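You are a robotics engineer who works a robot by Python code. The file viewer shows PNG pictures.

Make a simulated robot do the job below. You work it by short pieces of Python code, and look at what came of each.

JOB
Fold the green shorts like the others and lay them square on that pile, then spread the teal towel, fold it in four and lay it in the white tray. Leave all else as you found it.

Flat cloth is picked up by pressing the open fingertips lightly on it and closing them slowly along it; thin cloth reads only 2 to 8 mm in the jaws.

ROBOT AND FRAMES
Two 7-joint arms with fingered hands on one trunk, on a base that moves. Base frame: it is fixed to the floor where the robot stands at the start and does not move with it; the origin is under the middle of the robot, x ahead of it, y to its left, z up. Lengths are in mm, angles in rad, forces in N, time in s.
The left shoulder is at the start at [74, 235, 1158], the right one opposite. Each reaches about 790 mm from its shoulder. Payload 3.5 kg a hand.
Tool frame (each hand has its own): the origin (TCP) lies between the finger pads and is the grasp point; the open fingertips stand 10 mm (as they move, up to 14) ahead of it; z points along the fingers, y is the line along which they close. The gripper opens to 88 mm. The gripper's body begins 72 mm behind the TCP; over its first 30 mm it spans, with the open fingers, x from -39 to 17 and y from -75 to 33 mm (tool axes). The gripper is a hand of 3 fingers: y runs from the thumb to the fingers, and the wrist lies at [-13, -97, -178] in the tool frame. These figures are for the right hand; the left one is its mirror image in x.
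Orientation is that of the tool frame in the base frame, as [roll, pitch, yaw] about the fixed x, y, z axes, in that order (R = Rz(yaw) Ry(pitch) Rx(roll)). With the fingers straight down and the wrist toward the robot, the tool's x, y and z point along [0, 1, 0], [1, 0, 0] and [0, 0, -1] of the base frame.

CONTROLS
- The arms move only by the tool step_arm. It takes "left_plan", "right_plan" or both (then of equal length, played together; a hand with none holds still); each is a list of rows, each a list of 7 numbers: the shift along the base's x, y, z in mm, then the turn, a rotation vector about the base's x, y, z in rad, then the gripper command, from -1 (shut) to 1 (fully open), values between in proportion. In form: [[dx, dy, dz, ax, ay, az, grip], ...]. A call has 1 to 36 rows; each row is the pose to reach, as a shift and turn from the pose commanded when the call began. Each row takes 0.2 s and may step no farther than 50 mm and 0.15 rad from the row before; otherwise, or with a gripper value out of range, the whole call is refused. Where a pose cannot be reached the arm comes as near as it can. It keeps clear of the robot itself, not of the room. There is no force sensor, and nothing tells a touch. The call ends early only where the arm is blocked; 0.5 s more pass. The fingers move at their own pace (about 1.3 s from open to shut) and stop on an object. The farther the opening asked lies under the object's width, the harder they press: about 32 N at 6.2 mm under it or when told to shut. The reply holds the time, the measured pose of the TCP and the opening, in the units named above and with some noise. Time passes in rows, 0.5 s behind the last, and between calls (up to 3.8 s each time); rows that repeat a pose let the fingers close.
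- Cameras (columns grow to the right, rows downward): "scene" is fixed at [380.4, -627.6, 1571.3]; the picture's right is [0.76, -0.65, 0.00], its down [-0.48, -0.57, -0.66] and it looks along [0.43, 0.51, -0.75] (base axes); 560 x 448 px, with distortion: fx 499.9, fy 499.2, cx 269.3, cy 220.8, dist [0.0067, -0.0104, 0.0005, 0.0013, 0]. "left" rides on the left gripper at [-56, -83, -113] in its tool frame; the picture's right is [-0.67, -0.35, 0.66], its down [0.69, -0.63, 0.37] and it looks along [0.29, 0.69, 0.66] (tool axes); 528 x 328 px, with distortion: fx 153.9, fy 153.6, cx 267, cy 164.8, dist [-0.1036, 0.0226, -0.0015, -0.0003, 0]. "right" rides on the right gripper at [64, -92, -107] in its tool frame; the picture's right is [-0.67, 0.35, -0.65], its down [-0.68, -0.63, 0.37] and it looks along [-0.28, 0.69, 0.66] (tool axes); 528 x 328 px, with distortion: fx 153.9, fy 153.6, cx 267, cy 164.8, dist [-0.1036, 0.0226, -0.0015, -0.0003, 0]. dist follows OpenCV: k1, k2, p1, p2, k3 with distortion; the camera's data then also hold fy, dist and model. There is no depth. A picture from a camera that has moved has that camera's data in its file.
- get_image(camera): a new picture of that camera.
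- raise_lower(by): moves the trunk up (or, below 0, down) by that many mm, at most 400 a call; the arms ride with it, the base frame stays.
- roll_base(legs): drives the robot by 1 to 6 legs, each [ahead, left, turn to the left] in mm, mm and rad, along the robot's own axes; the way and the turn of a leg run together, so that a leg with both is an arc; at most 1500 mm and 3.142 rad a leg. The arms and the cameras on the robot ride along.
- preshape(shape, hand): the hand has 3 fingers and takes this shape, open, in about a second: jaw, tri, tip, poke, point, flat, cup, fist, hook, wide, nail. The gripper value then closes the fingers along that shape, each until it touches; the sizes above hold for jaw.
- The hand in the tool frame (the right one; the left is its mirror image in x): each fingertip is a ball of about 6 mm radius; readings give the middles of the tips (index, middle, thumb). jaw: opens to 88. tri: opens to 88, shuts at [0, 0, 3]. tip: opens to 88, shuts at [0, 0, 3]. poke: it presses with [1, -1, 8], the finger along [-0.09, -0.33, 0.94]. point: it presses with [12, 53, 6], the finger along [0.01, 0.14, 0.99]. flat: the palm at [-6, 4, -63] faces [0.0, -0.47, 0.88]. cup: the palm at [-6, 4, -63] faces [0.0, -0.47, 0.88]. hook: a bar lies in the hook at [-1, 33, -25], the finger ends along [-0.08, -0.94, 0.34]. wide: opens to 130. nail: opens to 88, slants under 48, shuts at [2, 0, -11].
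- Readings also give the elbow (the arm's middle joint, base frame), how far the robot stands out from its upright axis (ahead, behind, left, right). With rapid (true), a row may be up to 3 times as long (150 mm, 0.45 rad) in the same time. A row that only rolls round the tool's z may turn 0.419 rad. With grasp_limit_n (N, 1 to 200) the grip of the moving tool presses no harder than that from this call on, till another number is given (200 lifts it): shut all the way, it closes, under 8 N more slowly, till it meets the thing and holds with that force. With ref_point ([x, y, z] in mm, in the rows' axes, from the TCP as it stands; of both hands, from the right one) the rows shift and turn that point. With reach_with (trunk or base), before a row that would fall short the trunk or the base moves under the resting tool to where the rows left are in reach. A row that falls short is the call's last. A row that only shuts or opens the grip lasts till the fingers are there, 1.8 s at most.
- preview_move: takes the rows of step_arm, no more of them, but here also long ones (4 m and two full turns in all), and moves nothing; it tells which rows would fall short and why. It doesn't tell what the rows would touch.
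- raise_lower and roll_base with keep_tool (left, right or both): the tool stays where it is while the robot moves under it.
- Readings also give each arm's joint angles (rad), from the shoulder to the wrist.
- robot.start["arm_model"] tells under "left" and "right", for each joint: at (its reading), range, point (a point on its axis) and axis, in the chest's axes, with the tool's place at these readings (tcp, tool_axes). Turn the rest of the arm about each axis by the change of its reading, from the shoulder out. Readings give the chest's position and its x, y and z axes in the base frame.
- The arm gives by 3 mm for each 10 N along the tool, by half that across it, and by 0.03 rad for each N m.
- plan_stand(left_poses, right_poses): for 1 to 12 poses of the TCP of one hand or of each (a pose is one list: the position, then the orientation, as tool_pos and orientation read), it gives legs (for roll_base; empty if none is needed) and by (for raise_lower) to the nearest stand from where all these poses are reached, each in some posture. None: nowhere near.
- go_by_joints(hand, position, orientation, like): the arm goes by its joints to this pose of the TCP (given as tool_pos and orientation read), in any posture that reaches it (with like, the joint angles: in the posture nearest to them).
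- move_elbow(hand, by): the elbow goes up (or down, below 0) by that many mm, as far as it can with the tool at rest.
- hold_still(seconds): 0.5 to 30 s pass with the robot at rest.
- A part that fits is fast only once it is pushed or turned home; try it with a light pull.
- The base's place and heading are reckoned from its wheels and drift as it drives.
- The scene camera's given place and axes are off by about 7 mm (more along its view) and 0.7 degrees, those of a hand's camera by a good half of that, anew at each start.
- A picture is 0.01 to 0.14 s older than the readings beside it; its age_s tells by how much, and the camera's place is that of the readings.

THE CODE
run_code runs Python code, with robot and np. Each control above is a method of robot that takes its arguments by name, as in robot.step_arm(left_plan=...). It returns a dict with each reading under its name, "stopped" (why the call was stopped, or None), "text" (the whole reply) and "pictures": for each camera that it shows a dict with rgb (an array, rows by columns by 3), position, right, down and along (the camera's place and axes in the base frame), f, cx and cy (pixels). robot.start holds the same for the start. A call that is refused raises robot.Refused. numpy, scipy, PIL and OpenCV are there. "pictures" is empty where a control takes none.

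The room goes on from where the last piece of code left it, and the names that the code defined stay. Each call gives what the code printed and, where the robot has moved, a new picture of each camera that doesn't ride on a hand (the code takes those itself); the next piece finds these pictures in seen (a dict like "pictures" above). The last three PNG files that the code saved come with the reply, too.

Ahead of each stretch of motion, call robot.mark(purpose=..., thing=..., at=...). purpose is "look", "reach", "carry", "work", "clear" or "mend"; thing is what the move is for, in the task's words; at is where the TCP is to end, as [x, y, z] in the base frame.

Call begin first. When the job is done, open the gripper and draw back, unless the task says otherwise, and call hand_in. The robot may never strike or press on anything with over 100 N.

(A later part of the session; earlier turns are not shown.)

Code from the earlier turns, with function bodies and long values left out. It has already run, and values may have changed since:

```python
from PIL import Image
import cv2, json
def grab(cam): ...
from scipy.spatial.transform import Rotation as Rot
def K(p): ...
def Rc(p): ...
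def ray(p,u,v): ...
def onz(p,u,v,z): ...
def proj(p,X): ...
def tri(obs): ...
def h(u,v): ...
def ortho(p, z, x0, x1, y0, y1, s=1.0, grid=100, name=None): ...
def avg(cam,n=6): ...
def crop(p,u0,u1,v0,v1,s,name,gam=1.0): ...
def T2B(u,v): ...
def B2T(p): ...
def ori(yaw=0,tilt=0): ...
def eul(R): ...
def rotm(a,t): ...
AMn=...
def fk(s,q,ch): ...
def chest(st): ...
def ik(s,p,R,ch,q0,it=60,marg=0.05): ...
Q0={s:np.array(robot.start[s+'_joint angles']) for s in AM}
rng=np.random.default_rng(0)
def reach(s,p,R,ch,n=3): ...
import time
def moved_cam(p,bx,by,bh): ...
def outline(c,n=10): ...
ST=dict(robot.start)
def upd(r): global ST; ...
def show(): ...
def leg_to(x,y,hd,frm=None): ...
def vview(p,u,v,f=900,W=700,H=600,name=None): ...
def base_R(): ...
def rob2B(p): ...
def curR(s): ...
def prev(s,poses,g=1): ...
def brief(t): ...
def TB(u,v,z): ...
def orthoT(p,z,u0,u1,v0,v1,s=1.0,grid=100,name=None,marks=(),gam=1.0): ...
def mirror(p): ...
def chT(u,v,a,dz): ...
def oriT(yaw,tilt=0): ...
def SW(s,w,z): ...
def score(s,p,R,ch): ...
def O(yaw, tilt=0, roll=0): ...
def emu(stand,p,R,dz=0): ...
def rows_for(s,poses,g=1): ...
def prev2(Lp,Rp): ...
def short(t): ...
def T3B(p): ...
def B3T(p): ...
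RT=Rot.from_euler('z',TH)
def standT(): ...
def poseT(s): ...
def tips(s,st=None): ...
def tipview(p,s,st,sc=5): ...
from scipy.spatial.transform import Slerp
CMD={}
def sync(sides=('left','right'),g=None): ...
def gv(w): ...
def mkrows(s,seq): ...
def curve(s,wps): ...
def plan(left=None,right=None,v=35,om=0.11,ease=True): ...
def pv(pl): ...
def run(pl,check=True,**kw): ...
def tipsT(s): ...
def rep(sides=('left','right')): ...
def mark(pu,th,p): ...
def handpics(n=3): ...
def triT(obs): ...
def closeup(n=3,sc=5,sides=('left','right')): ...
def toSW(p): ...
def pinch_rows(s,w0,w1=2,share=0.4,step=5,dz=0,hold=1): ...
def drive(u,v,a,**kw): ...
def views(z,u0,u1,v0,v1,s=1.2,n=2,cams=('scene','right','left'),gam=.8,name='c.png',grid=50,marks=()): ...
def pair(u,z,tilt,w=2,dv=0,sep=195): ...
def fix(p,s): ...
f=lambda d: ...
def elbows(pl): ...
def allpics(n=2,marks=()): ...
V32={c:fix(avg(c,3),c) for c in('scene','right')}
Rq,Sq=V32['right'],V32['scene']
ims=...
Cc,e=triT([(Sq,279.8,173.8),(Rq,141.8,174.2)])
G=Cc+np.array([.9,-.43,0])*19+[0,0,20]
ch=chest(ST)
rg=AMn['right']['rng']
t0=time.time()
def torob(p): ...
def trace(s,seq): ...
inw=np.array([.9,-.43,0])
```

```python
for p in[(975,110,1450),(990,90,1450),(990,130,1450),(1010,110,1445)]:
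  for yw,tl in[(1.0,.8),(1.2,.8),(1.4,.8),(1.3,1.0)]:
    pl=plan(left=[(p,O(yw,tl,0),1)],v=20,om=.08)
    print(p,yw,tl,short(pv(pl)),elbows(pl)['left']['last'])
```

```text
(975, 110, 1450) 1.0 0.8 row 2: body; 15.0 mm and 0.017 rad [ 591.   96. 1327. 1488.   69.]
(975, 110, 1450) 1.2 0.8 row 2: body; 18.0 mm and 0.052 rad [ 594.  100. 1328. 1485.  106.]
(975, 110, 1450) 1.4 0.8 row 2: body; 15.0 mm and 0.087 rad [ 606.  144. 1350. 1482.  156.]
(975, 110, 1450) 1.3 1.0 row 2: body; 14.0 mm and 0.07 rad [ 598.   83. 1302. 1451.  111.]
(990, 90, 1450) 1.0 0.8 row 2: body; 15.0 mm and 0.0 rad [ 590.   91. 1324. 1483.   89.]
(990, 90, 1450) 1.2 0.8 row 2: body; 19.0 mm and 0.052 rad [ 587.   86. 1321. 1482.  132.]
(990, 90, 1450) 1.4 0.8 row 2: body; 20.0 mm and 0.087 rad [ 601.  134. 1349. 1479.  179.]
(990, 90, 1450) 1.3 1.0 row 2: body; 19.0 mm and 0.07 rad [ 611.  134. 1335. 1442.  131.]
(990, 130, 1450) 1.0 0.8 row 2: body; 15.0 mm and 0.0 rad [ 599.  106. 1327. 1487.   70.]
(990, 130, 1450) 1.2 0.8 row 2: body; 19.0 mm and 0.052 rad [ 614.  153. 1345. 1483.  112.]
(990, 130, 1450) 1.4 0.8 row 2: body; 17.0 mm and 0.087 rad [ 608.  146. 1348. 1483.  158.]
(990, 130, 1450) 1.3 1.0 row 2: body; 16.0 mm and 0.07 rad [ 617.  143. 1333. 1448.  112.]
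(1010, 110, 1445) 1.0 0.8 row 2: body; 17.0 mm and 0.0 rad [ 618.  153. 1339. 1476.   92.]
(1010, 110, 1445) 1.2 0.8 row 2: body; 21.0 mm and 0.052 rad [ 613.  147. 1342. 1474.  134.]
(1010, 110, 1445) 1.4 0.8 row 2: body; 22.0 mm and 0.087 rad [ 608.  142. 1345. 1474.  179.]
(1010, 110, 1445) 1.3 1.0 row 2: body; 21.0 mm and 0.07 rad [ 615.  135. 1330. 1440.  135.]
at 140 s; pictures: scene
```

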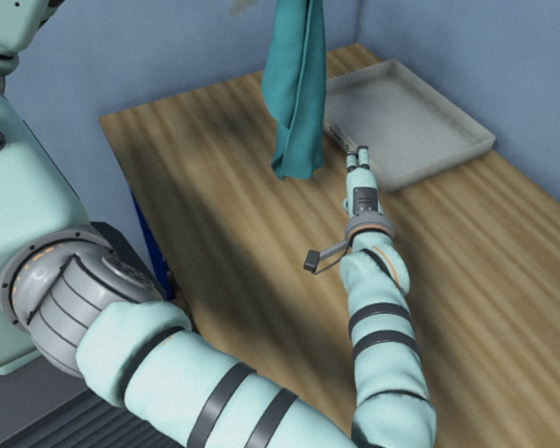

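```python
for yw,tl,rl in[(-1.0,0,-1.3),(-1.2,0,-1.3),(-1.4,0,-1.3),(-1.0,0,-1.0),(-1.2,0,-1.0),(-.8,0,-1.2),(-1.2,0,-1.6),(-1.2,.3,-1.3)]:
    R=O(yw,tl,rl);Rm=Slerp([0,1],Rot.concatenate([CMD['right'][1],R]))
    wps=[([835,0,990],Rm(.65),64),(G-inw*42+[0,0,5],R,64),(G,R,64)]
    pl=plan(right=wps,v=45,om=.15);T=trace('right',pl['right'])
    wps+=[([860,-40,1030],Rm(.6),1),([900,-250,1150],O(.5,.9,0),1)]
    pl2=plan(right=wps,v=45,om=.15);T2=trace('right',pl2['right'])
    print(yw,tl,rl,len(T),short(pv(pl)),'|',short(pv(pl2)),'| at G',T[-1].round(2),'end',T2[-1,:7].round(2),'maxerr',T2[:,-1].max().round(),'minz',T2[:,9].min().round())
```

```text
-1.0 0 -1.3 15 ok | ok | at G [   0.45    0.05   -0.8     1.96    1.61    1.79   -1.3   565.64 -167.42  859.81    0.01] end [ 0.44  2.36 -0.69  2.23  1.75  0.72 -0.05] maxerr 1.0 minz 854.0
-1.2 0 -1.3 16 ok | row 23: joint 4, 5 at its end; 25.0 mm and 0.105 rad | at G [   0.41   -0.15   -0.73    1.82    1.35    1.84   -1.31  535.57 -114.5   862.46    0.01] end [-0.84  1.65  0.97  2.16  2.86  0.16 -1.21] maxerr 1.0 minz 849.0
-1.4 0 -1.3 16 ok | row 24: joint 4 at its end; 11.0 mm and 0.052 rad | at G [  0.41  -0.34  -0.64   1.65   1.09   1.9   -1.27 517.87 -67.08 878.04   0.01] end [-0.84  1.65  0.97  2.16  2.86  0.16 -1.21] maxerr 1.0 minz 846.0
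-1.0 0 -1.0 15 ok | row 20: joint 4 at its end; 7.0 mm and 0.035 rad | at G [   0.69    0.12   -0.82    1.99    1.62    2.36   -1.79  631.22 -161.89  892.38    0.03] end [-0.84  1.65  0.97  2.16  2.86  0.16 -1.21] maxerr 6.0 minz 878.0
-1.2 0 -1.0 16 ok | row 21: joint 4 at its end; 6.0 mm and 0.017 rad | at G [   0.6    -0.13   -0.71    1.84    1.33    2.32   -1.83  583.36 -104.37  882.12    0.01] end [-0.85  1.65  0.97  2.16  2.86  0.16 -1.21] maxerr 12.0 minz 849.0
-0.8 0 -1.2 14 ok | ok | at G [   0.6     0.29   -0.87    2.09    1.93    1.88   -1.36  624.25 -221.02  885.7     0.01] end [ 0.49  2.34 -0.72  2.24  1.76  0.69 -0.06] maxerr 0.0 minz 874.0
-1.2 0 -1.6 15 ok | ok | at G [   0.32   -0.16   -0.73    1.71    1.19    1.54   -0.81  510.26 -121.53  855.19    0.01] end [-0.86  1.65  0.98  2.16  2.83  0.16 -1.17] maxerr 0.0 minz 843.0
-1.2 0.3 -1.3 14 ok | ok | at G [   0.39   -0.14   -0.76    1.74    1.2     1.74   -1.37  532.07 -120.65  859.74    0.01] end [-0.84  1.65  0.97  2.16  2.86  0.16 -1.21] maxerr 0.0 minz 848.0
at 140 s; pictures: scene
```

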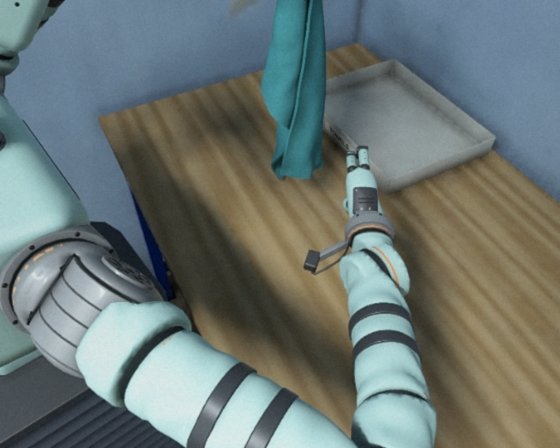

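```python
RG=O(-1.2,0,-1.3);Rm=Slerp([0,1],Rot.concatenate([CMD['right'][1],RG]))
pl=plan(right=[([828,5,992],Rm(.65),64),(G-inw*45+[0,0,4],RG,64)],v=40,om=.14);T=trace('right',pl['right'])
d=np.hypot(np.maximum(598-T[:,7],0),T[:,9]-801);print(d.round())
if d.min()>72:
    mark('reach','teal towel',G)
    r=run(pl)
    if r:V33=allpics(2,[Cc]+list(tipsT('right')))
```

```text
[305. 277. 271. 253. 228. 199. 168. 137. 109.  89.  76.  75.  83.  93. 104. 110.]
right t 144.7 pos [816.3 106.4 953. ] err [-0.6 -0.9  0.9] rot 0.006 w 65.3 tipz [956.5 942.8 952.7] elbow [ 589. -130.  876.]
at 145 s; pictures: scene, scene2.png, hands.png
```

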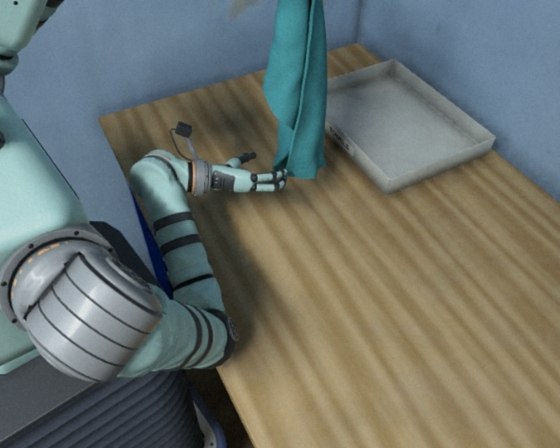

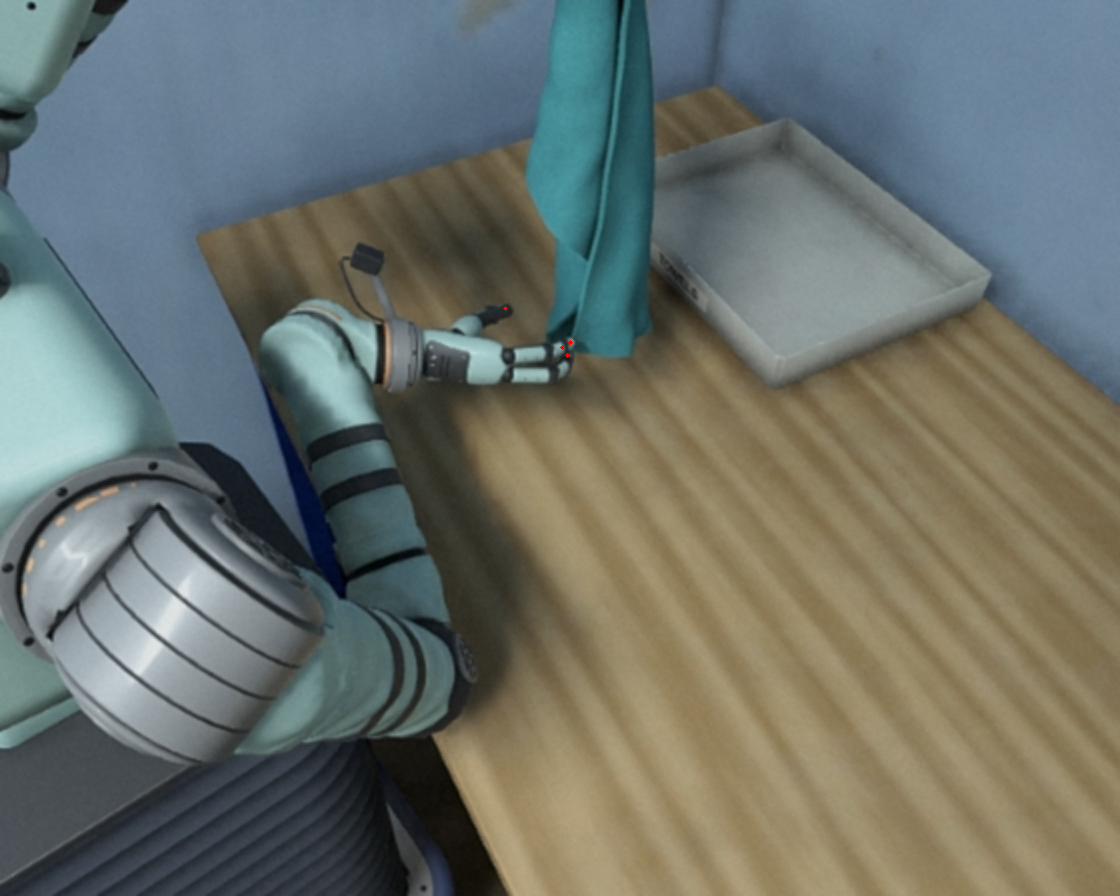

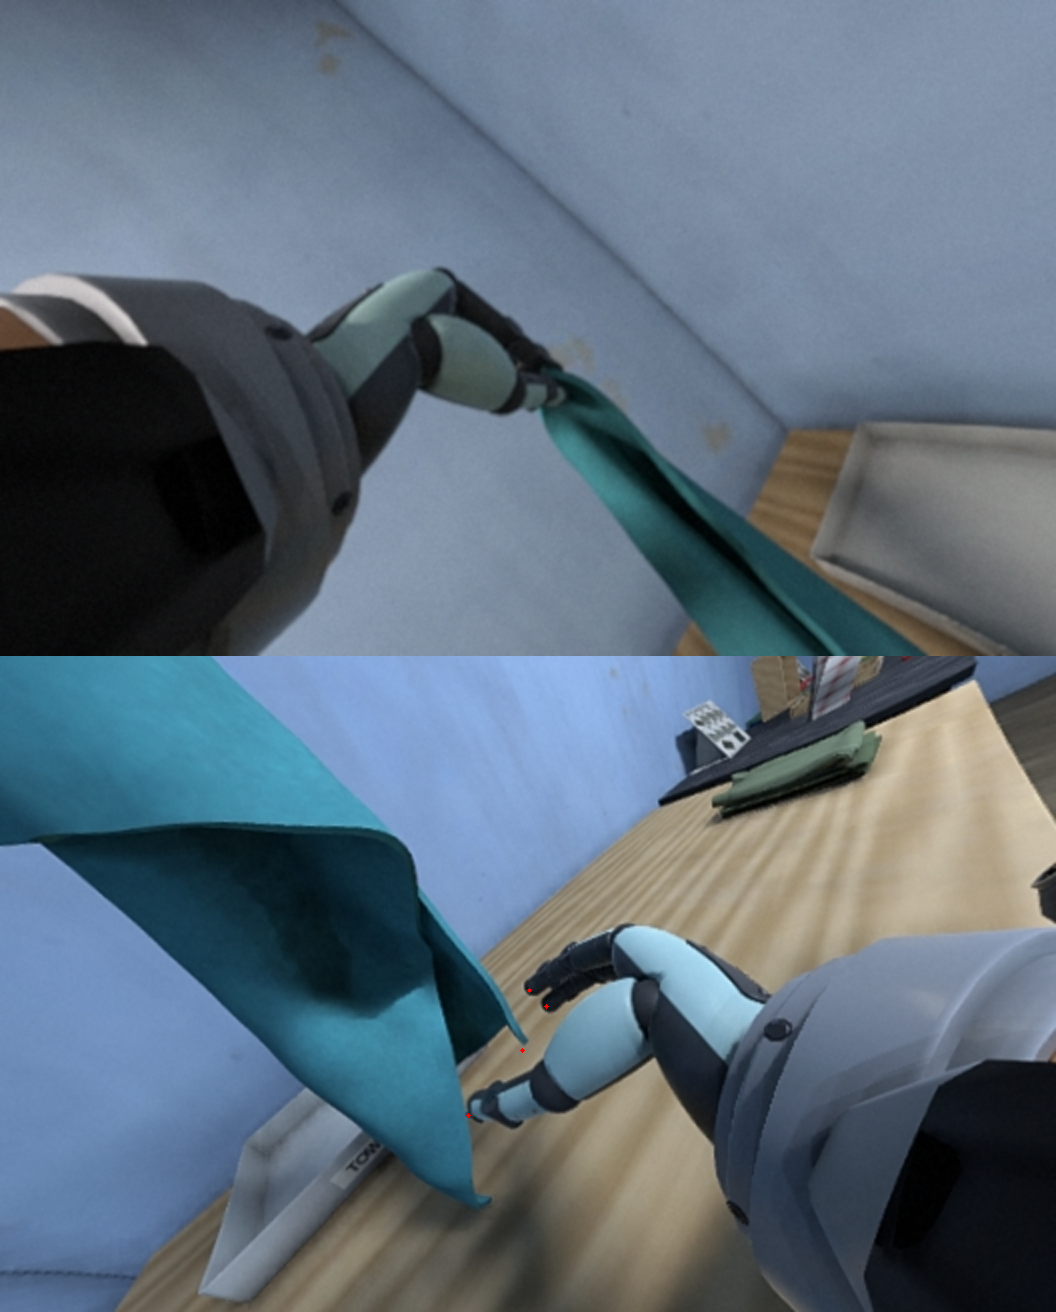

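```python
C2,e=triT([(V33['right'],*h(526,1044-656)),(V32['right'],141.8,174.2)]);print(C2,e)
C2=C2+[2,0,0]
G=C2+inw*19+[0,0,21];print(G)
p0=CMD['right'][0]
seq=[(p0+(G-p0)*t,RG,w) for t,w in[(.2,60),(.5,56),(.8,52),(1,46),(1,36),(1,26),(1,16),(1,8),(1,1),(1,1)]]
r=run({'right':seq},grasp_limit_n=12);print(ST['right_fingertips'],ST['right_joint angles'])
V34=allpics(1)
```

```text
[840.6  92.  929.6] [0.7, 0.7]
[859.7   83.83 950.6 ]
right t 149.9 pos [859.2  82.9 951.5] err [-0.5 -1.   0.9] rot 0.006 w 8.0 tipz [955.3 942.3 951.3] elbow [ 624. -158.  889.]
[[4.7, 6.9, 2.8], [-8.9, 6.8, 2.3], [0.0, -5.0, 0.6]] [0.677, 0.105, -0.944, 1.868, 1.328, 2.363, -1.456]
at 150 s; pictures: scene, scene2.png, hands.png
```

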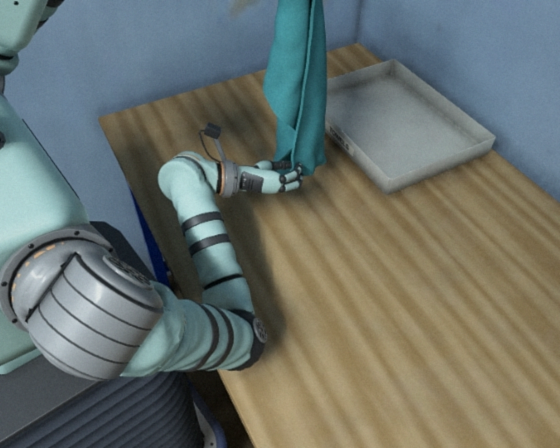

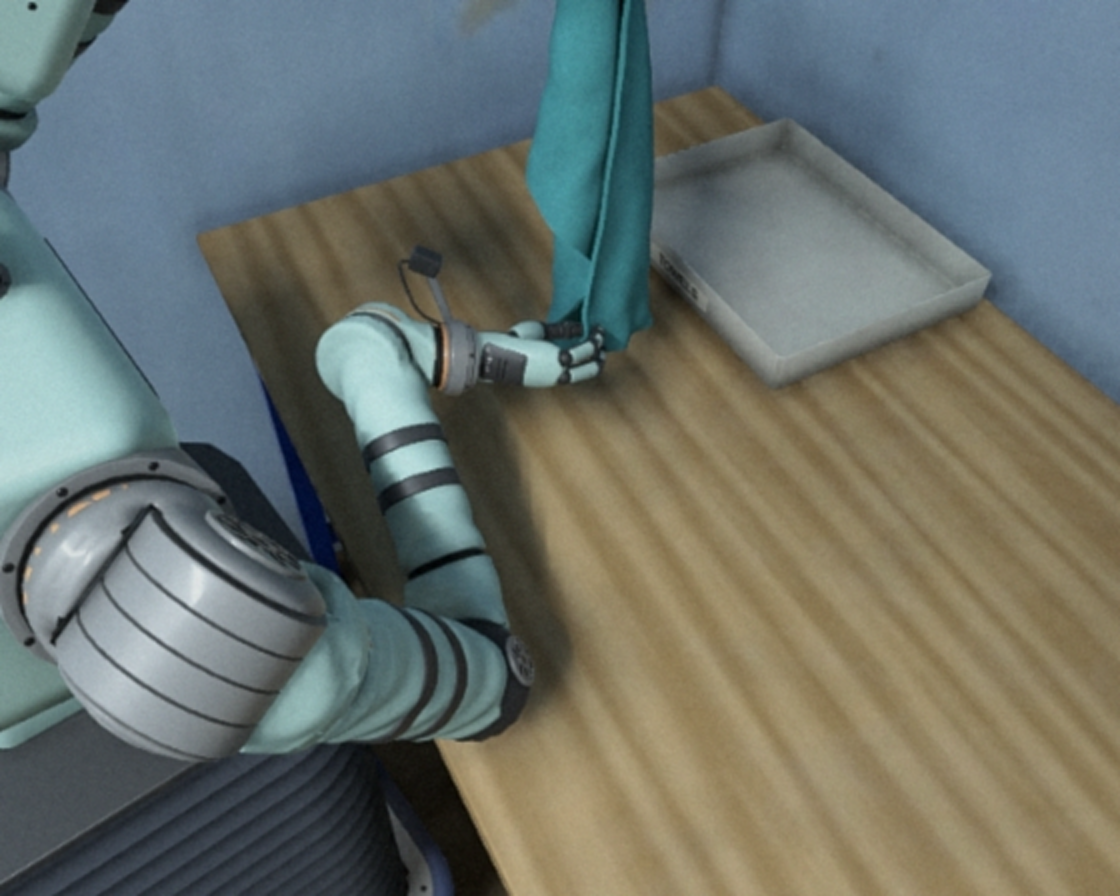

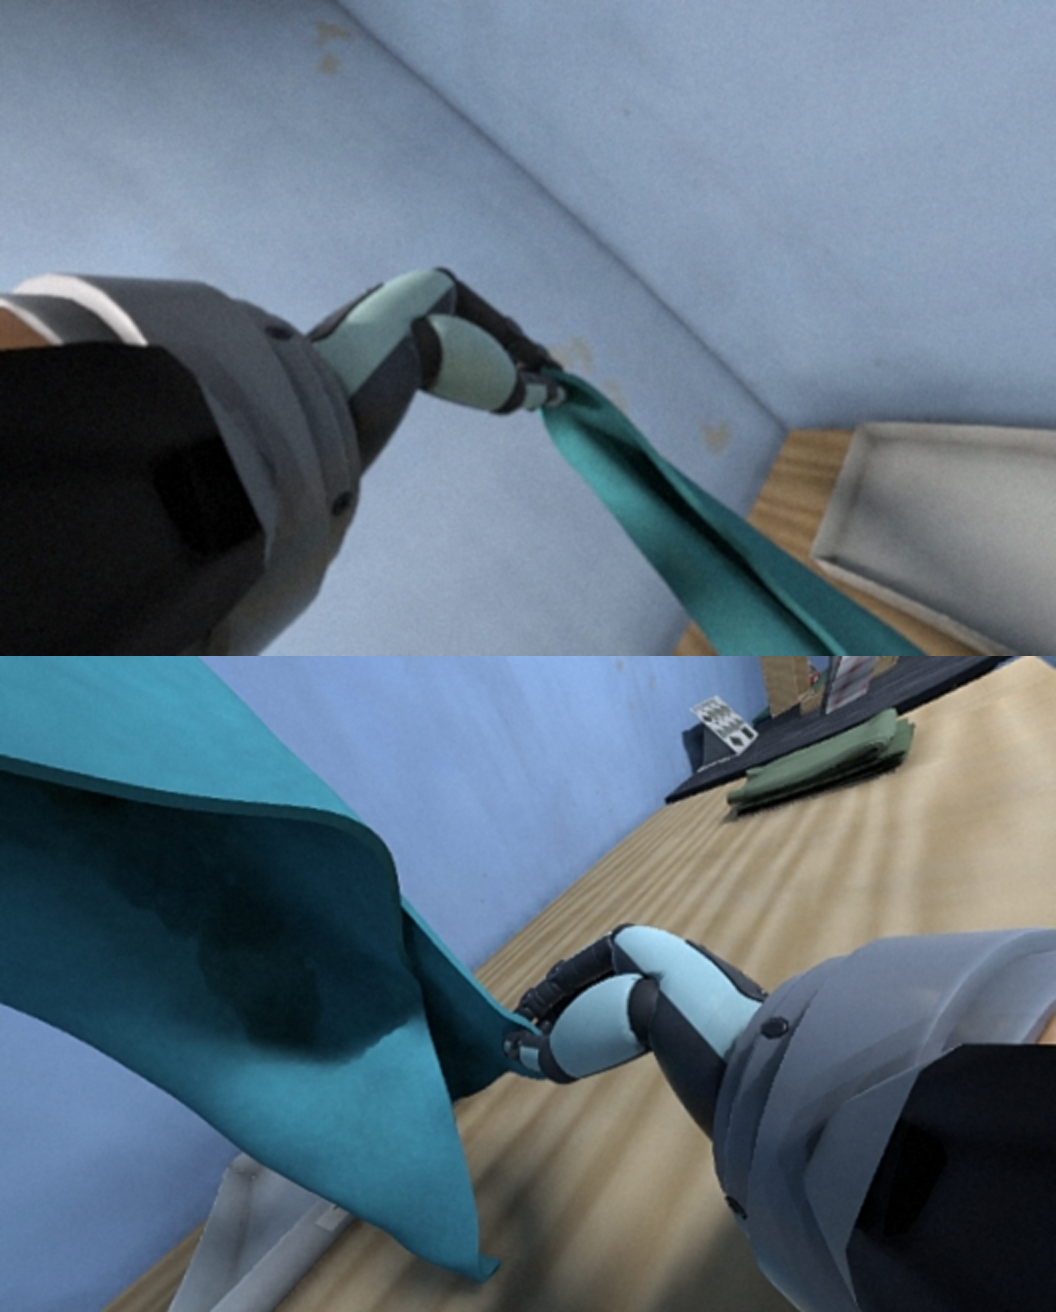

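```python
st=standT();Rz=Rot.from_euler('z',st[2])
def RB(x,y,z): return Rz.apply([x,y,0])+[st[0],st[1],z]
pL0,pR0=CMD['left'][0],CMD['right'][0];M0=(pL0+pR0)/2;d0=(pL0-pR0)/np.linalg.norm(pL0-pR0);d1=Rz.apply([0,1,0]);M1=RB(600,-20,1160)
def pairat(t,L):
    d=d0*np.sin((1-t)*1.57)+d1*np.sin(t*1.57);d/=np.linalg.norm(d);M=M0+(M1-M0)*t+[0,0,25*np.sin(np.pi*t)]
    return M+d*L/2,M-d*L/2
res=[]
for y1,t1 in[(.6,1.0),(.9,1.1),(.6,1.3),(.9,1.35),(.3,1.2)]:
  for tm in[.45,.7]:
    Rmid=O(y1,t1,-.1);Rend=O(st[2]+.15,.7,-.1)
    sl=Slerp([0,tm,1],Rot.concatenate([RG,Rmid,Rend]));sl2=Slerp([0,1],Rot.concatenate([CMD['left'][1],O(st[2]-.3,.7,.2)]))
    ts=np.linspace(0,1,11)[1:]
    wl=[(pairat(t,470-25*np.sin(np.pi*t))[0],sl2(t),1) for t in ts];wr=[(pairat(t,470-25*np.sin(np.pi*t))[1],sl(t),1) for t in ts]
    pl=plan(left=wl,right=wr,v=30,om=.12);T=trace('right',pl['right'])
    d=np.hypot(np.maximum(598-T[:,7],0),T[:,9]-801)
    res.append(pl);print(len(res)-1,y1,t1,tm,len(T),short(pv(pl)),T[-1].round(2),'err',T[:,-1].max().round(),'clear',d.min().round())
print(trace('left',pl['left'])[-1].round(2))
```

```text
0 0.6 1.0 0.45 22 row 21: joint 3, 5 at its end; 4.0 mm and 0.017 rad [   2.57    1.4    -2.57    2.      2.86    0.52   -0.84  633.99 -380.81 1344.26   12.12] err 12.0 clear 92.0
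1 0.6 1.0 0.7 20 row 20: joint 3, 5 at its end; 8.0 mm and 0.035 rad [   2.57    1.4    -2.57    2.      2.86    0.52   -0.84  633.99 -380.81 1344.26   12.12] err 12.0 clear 92.0
2 0.9 1.1 0.45 23 row 23: joint 3, 5 at its end; 10.0 mm and 0.052 rad [   2.57    1.4    -2.57    2.      2.86    0.52   -0.84  633.99 -380.81 1344.26   12.12] err 12.0 clear 92.0
3 0.9 1.1 0.7 23 ok [   2.57    1.4    -2.57    2.      2.86    0.52   -0.84  633.99 -380.81 1344.26   12.12] err 12.0 clear 92.0
4 0.6 1.3 0.45 22 row 22: joint 3, 5 at its end; 9.0 mm and 0.035 rad [   2.57    1.4    -2.57    2.      2.86    0.52   -0.84  633.99 -380.81 1344.26   12.12] err 12.0 clear 91.0
5 0.6 1.3 0.7 21 row 21: joint 3, 5 at its end; 6.0 mm and 0.052 rad [   2.57    1.4    -2.57    2.      2.86    0.52   -0.84  633.99 -380.81 1344.26   12.12] err 12.0 clear 92.0
6 0.9 1.35 0.45 23 row 23: joint 3, 5 at its end; 8.0 mm and 0.052 rad [   2.57    1.4    -2.57    2.      2.86    0.52   -0.84  633.99 -380.81 1344.26   12.12] err 12.0 clear 92.0
7 0.9 1.35 0.7 24 row 24: joint 3, 5 at its end; 5.0 mm and 0.052 rad [   2.57    1.4    -2.57    2.      2.86    0.52   -0.84  633.99 -380.81 1344.26   12.12] err 12.0 clear 92.0
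8 0.3 1.2 0.45 21 row 20: joint 3, 5 at its end; 4.0 mm and 0.017 rad [   2.57    1.4    -2.57    2.      2.86    0.52   -0.84  633.99 -380.81 1344.26   12.12] err 12.0 clear 91.0
9 0.3 1.2 0.7 19 row 19: joint 3, 5 at its end; 8.0 mm and 0.052 rad [   2.57    1.4    -2.57    2.      2.86    0.52   -0.84  633.99 -380.81 1344.26   12.12] err 12.0 clear 91.0
[   1.34    1.48   -0.97    1.94    1.05   -0.51    1.14  485.23  551.83 1199.98    0.05]
at 150 s; pictures: scene
```

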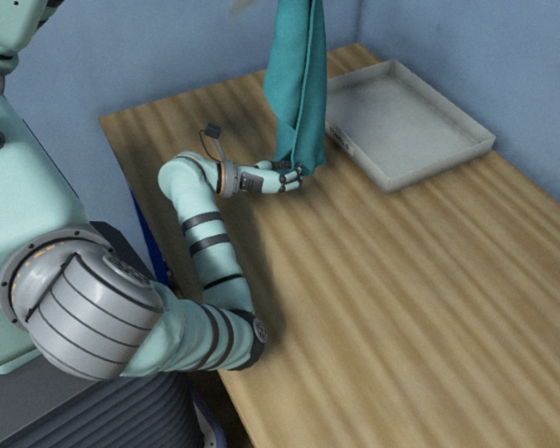

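```python
M1=RB(600,-70,1140)
def mk(par):
    y1,t1,r1,tm,y2,t2,tm2,ye,te=par
    sl=Slerp([0,tm,tm2,1],Rot.concatenate([RG,O(y1,t1,r1),O(y2,t2,0),O(ye,te,-.1)]));sl2=Slerp([0,1],Rot.concatenate([CMD['left'][1],O(st[2]-.15,.5,.15)]))
    ts=np.linspace(0,1,13)[1:]
    return [(pairat(t,470-25*np.sin(np.pi*t))[0],sl2(t),1) for t in ts],[(pairat(t,470-25*np.sin(np.pi*t))[1],sl(t),1) for t in ts]
good=[];t0=time.time();rg=AMn['right']['rng']
for k in range(90):
    par=[rng.uniform(.2,1.2),rng.uniform(.4,1.2),rng.uniform(-.5,.3),rng.uniform(.25,.5),rng.uniform(.4,1.2),rng.uniform(.1,.8),rng.uniform(.6,.8),rng.uniform(.3,.6),rng.uniform(.3,.6)]
    wl,wr=mk(par);pl=plan(right=wr,v=30,om=.12);T=trace('right',pl['right'])
    mg=np.minimum(T[:,:7]-rg[:,0],rg[:,1]-T[:,:7]).min();jump=np.abs(np.diff(T[:,:7],axis=0)).max()
    if T[-1,5]<-.5 and T[:,-1].max()<2: good.append((len(T)+10*jump,par,T[-1],mg,jump))
good.sort(key=lambda x:x[0]);print(len(good),time.time()-t0)
for g_ in good[:6]:
    wl,wr=mk(g_[1]);pl=plan(left=wl,right=wr,v=30,om=.12)
    print(np.round(g_[1],2),len(pl['left']),g_[2].round(2),round(g_[3],2),round(g_[4],2),short(pv(pl)))
print(trace('left',pl['left'])[-1].round(2))
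```

```text
9 4.867913722991943
[ 0.67  0.86 -0.27  0.49  0.93  0.46  0.67  0.5   0.57] 25 [   1.27    1.61   -0.95    1.81    1.61   -0.52    0.54  634.21 -447.86 1209.93    0.07] 0.26 0.24 ok
[ 0.88  1.12 -0.2   0.44  0.84  0.58  0.61  0.38  0.46] 26 [   1.74    1.62   -1.45    1.83    1.51   -0.61    0.84  637.26 -434.28 1250.55    0.01] 0.36 0.29 ok
[1.01 1.11 0.04 0.29 0.88 0.43 0.64 0.48 0.37] 27 [   1.89    1.59   -1.61    1.73    1.89   -0.63    0.48  643.21 -424.96 1263.72    0.01] 0.39 0.25 ok
[ 0.82  0.57 -0.47  0.27  1.11  0.23  0.68  0.56  0.39] 27 [   1.61    1.58   -1.28    1.69    2.     -0.69    0.31  647.49 -431.51 1238.13    0.04] 0.29 0.21 ok
[ 0.97  0.74 -0.12  0.41  0.7   0.45  0.66  0.33  0.34] 27 [   1.41    1.51   -0.95    1.77    1.62   -1.      0.89  660.34 -428.63 1214.19    0.01] 0.28 0.45 ok
[0.72 1.12 0.18 0.35 1.08 0.51 0.69 0.35 0.45] 27 [   1.5     1.59   -1.14    1.84    1.47   -0.75    0.92  643.38 -437.06 1229.31    0.01] 0.29 0.36 ok
[   1.46    1.25   -0.96    1.96    1.16   -1.12    1.45  549.15  523.46 1191.3     0.35]
at 150 s; pictures: scene
```

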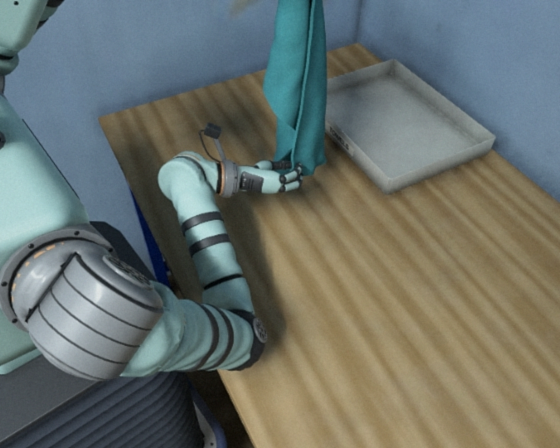

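```python
wl,wr=mk(good[0][1]);pl=plan(left=wl,right=wr,v=28,om=.115)
mark('work','teal towel',wr[-1][0])
r=run(pl);print(ST['left_fingertips'],ST['right_fingertips'],ST['right_joint angles'],ST['left_joint angles'])
V35=allpics(1)
```

```text
left t 155.8 pos [ 919.7  292.1 1141.2] err [-1.5 -1.   1.2] rot 0.002 w 0.0 tipz [1139.9 1137.1 1134. ] elbow [ 545.  525. 1199.]
right t 155.8 pos [1005.4 -170.6 1140.4] err [-0.5 -1.3  0.4] rot 0.004 w 5.6 tipz [1142.1 1141.4 1137.2] elbow [ 634. -451. 1195.]
[[-3.1, 4.1, 4.2], [10.5, 1.2, 3.8], [0.2, -7.8, 4.0]] [[6.4, 7.1, 3.1], [-10.5, 6.7, 2.0], [0.9, -4.5, 1.0]] [1.127, 1.585, -0.75, 1.819, 1.614, -0.595, 0.539] [1.482, 1.276, -0.983, 1.979, 1.161, -1.117, 1.468]
at 158 s; pictures: scene, scene2.png, hands.png
```

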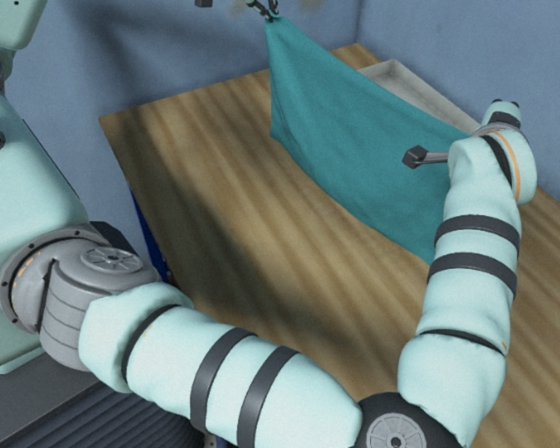

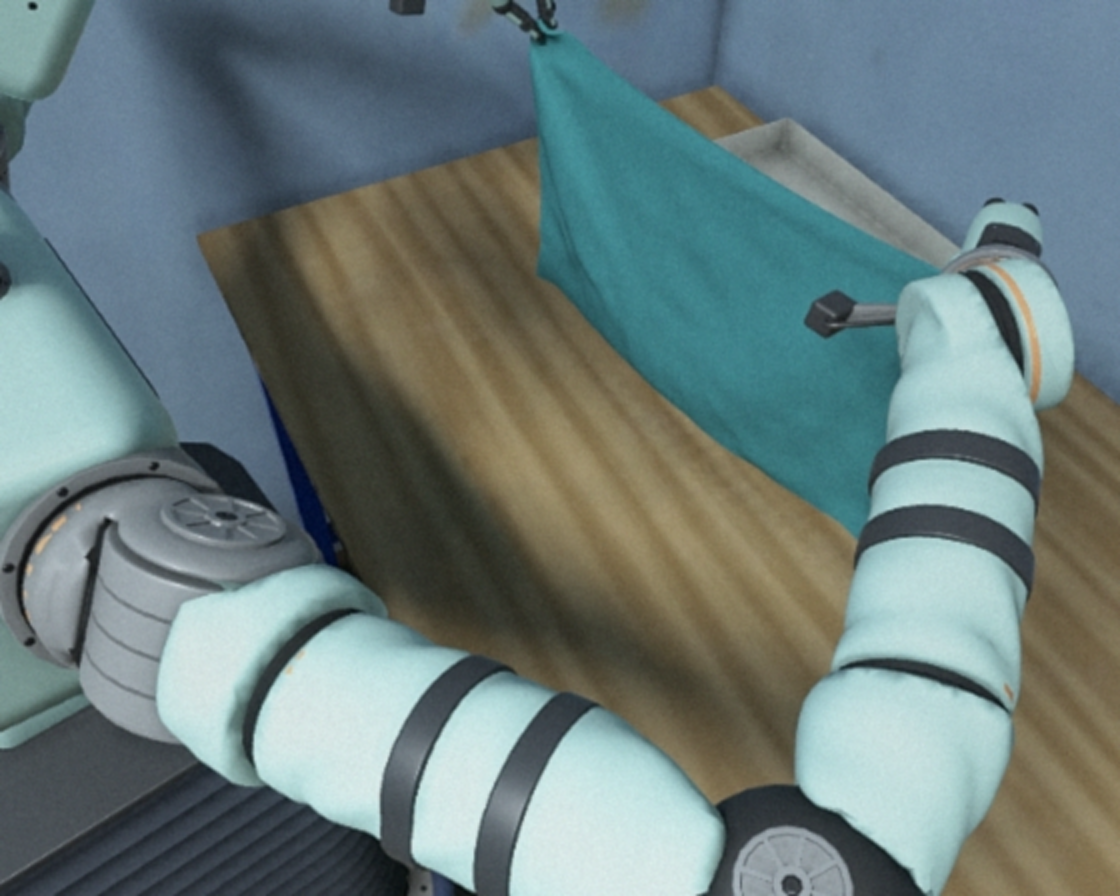

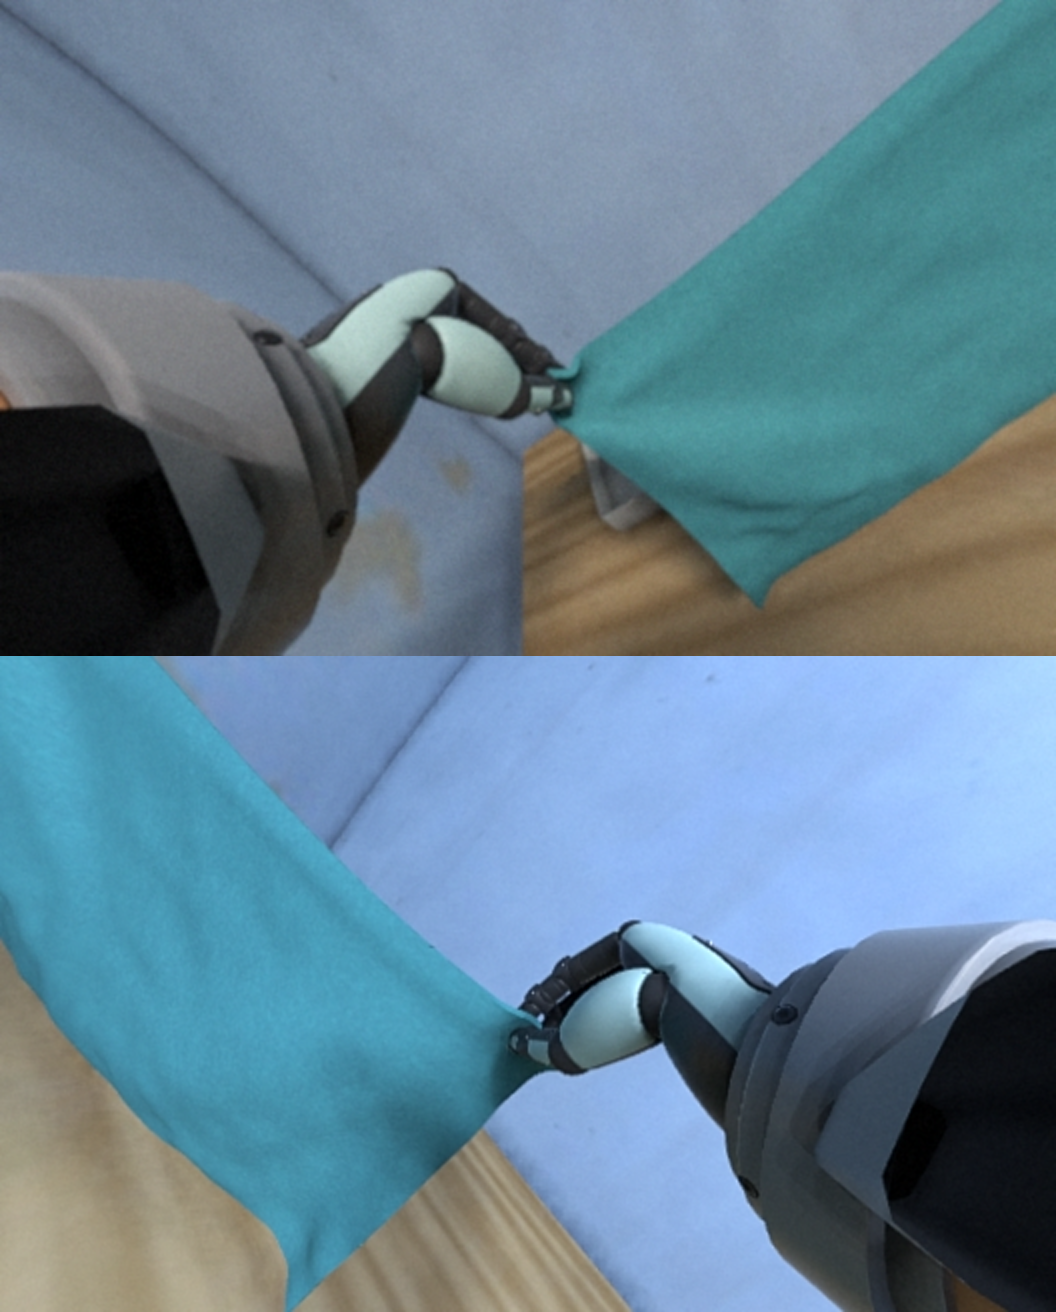

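```python
mark('work','teal towel',[920,-325,1140])
r=drive(322,-20,0.0)
print(CMD['left'][0],CMD['right'][0])
vc=standT()[1]-10
def pairT(u,z,tilt,w=1,sep=472,yl=-.1,yr=.15,rl=.12,rr=-.08):
    return (np.array([u,vc+sep/2,z]),O(yl,tilt,rl),w),(np.array([u,vc-sep/2,z]),O(yr,tilt,rr),w)
wp=[pairT(1020,1125,.5,yr=.25),pairT(1032,1095,.45,yr=.2),pairT(1000,1052,.42),pairT(930,1000,.45),pairT(850,928,.52),pairT(785,866,.6),pairT(748,830,.66)]
pl=plan(left=[w[0] for w in wp],right=[w[1] for w in wp],v=22)
print(len(pl['left']),pv(pl),elbows(pl))
```

```text
stand [324.594 -16.433   0.003] t 159.8
[ 920.50876364  146.20542422 1140.9       ] [ 922.25670674 -324.90204197 1140.        ]
26 every row is in reach {'left': {'low': array([ 428.,  489., 1013.,  909.,    1.]), 'last': array([ 428.,  489., 1013.,  909.,    1.]), 'vmax': np.float64(493.0), 'q': array([ 0.24,  1.2 , -0.92,  2.26, -0.48, -1.  ,  2.1 ])}, 'right': {'low': array([ 388., -523.,  993.,  910.,    0.]), 'last': array([ 388., -523.,  993.,  910.,    0.]), 'vmax': np.float64(-454.0), 'q': array([ 0.04,  1.12, -0.65,  2.24, -0.49, -0.8 ,  1.87])}}
at 160 s; pictures: scene
```

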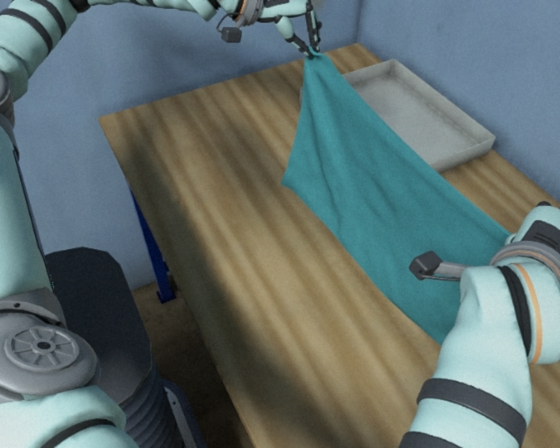

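```python
wp=[pairT(1005,1146,.5,yr=.28),pairT(1032,1120,.47,yr=.22),pairT(1024,1085,.44),pairT(992,1046,.42),pairT(930,998,.45),pairT(850,926,.52),pairT(785,866,.6),pairT(744,826,.66)]
pl=plan(left=[w[0] for w in wp],right=[w[1] for w in wp],v=20)
mark('work','teal towel',wp[-1][1][0])
r=run(pl)
V36=allpics(1)
orthoT(V36['scene'],804,650,1150,-350,300,1.5,50,'c.png');
```

```text
left t 168.3 pos [744.5 209.1 826.1] err [ 0.5 -0.4  0.1] rot 0.002 w 0.0 tipz [825.6 822.9 818.2] elbow [ 422.  489. 1010.]
right t 168.3 pos [ 744.2 -261.8  826. ] err [0.2 0.6 0. ] rot 0.006 w 5.6 tipz [828.3 827.9 822.6] elbow [ 385. -523.  994.]
at 168 s; pictures: scene, scene2.png, hands.png, c.png
```

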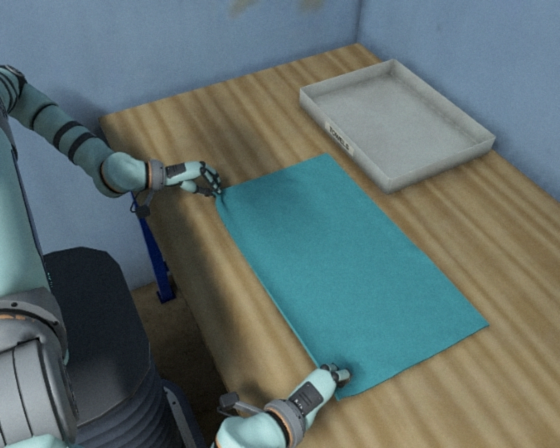

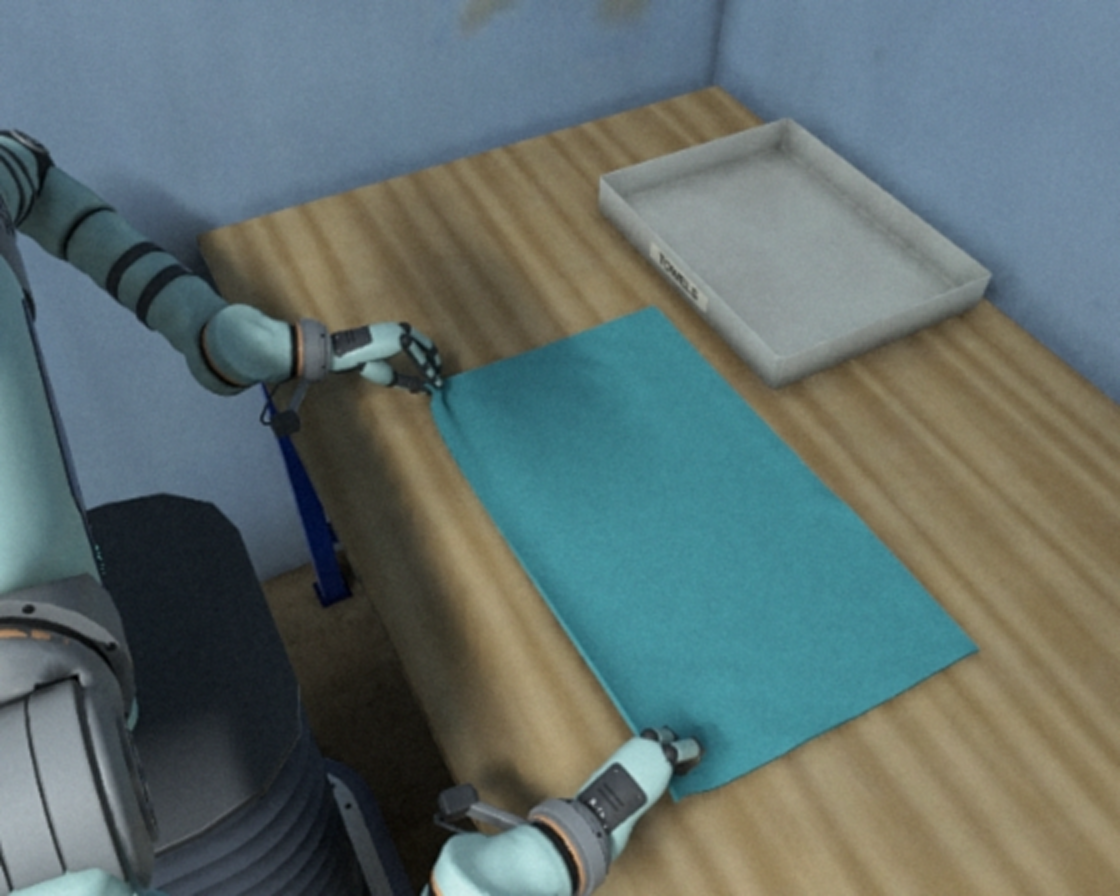

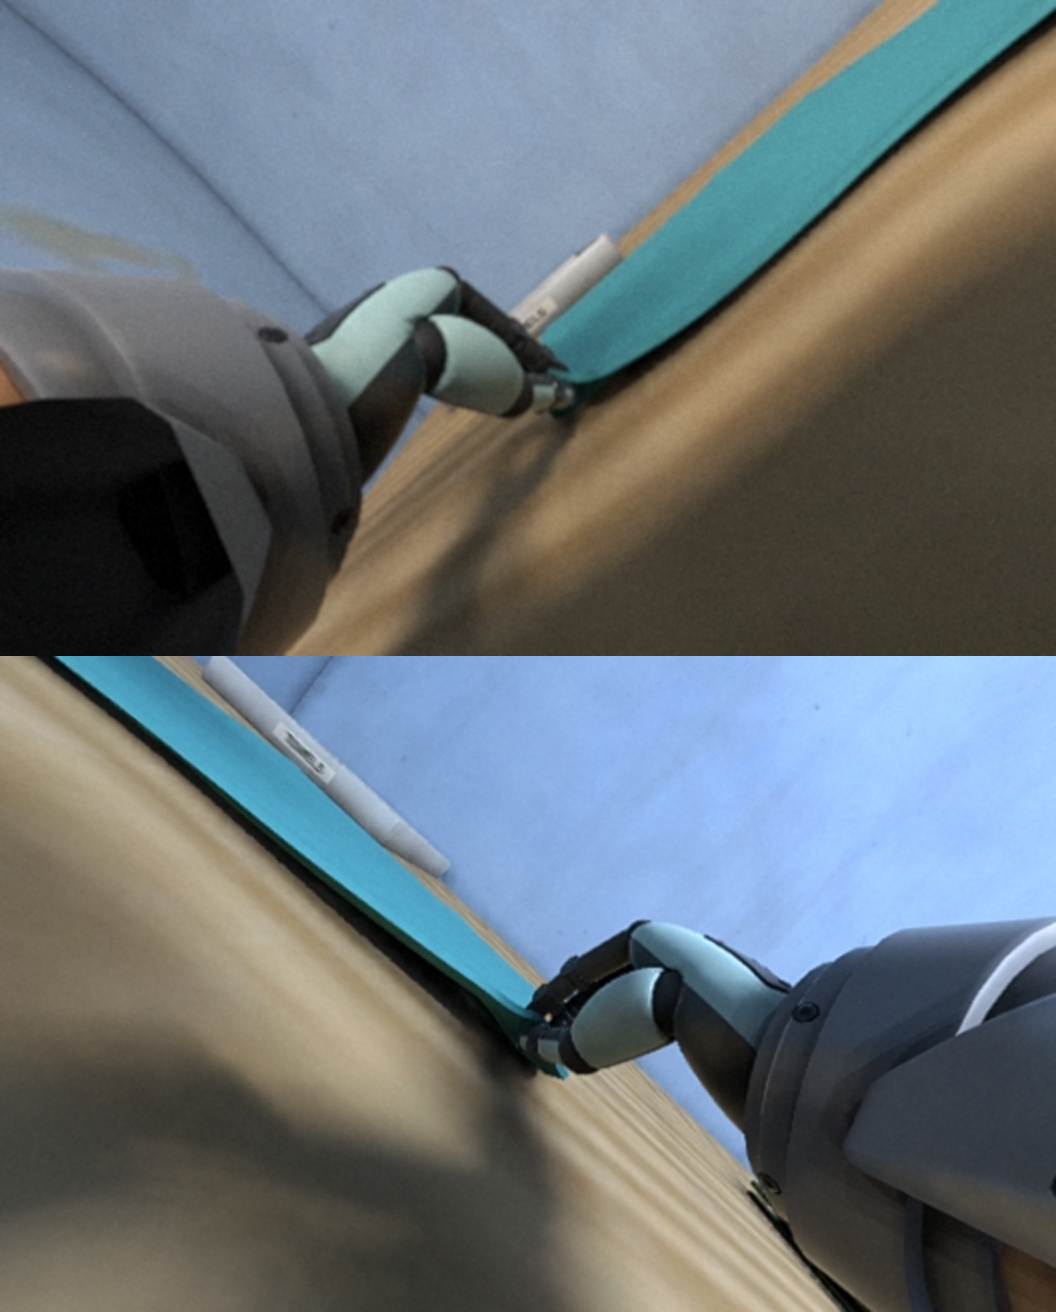

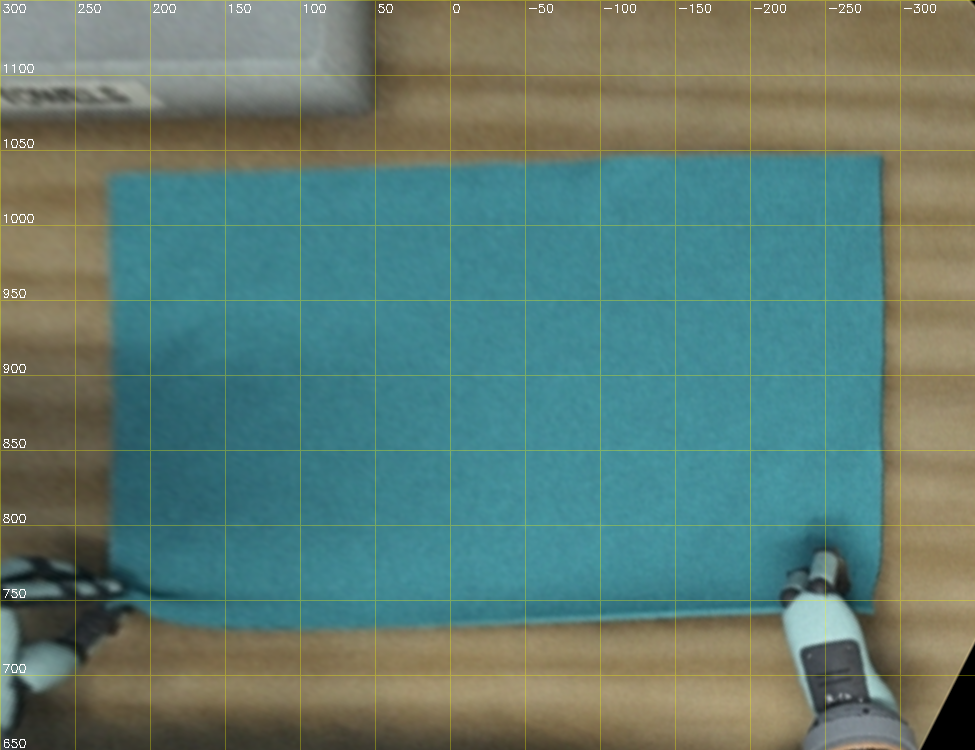

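```python
pl={'left':[],'right':[]}
for a in[pairT(742,826,.62,14),pairT(736,827,.56,28),pairT(722,829,.5,36),pairT(710,836,.42,42),pairT(708,856,.33,48)]:
    pl['left'].append(a[0]);pl['right'].append(a[1])
keep={s:CMD[s] for s in CMD}
for s in CMD:CMD[s]=list(pl[s][-1])
RL=O(.02,.025,-.04);RR=O(.02,.02,.04)
p2=plan(left=[([760,205,890],O(-.03,.15,.04),58),([883,200,862],RL,66)],right=[([760,-262,890],O(.08,.15,-.02),58),([889,-262,862],RR,66)],v=36)
for s in CMD:CMD[s]=keep[s];pl[s]+=p2[s]
mark('clear','teal towel',[889,-262,862])
r=run(pl)
if r:V37=views(804,680,1100,-340,280,1.2,n=3,marks=list(tipsT('left'))+list(tipsT('right')))
```

```text
left t 171.2 pos [883.6 198.8 862.8] err [ 0.6 -1.2  0.8] rot 0.002 w 65.3 tipz [860.5 859.4 858.6] elbow [ 580.  407. 1006.]
right t 171.2 pos [ 889.2 -261.5  862.3] err [0.2 0.5 0.3] rot 0.003 w 65.3 tipz [860.  860.7 859. ] elbow [ 579. -468. 1037.]
at 171 s; pictures: scene, hands.png
```

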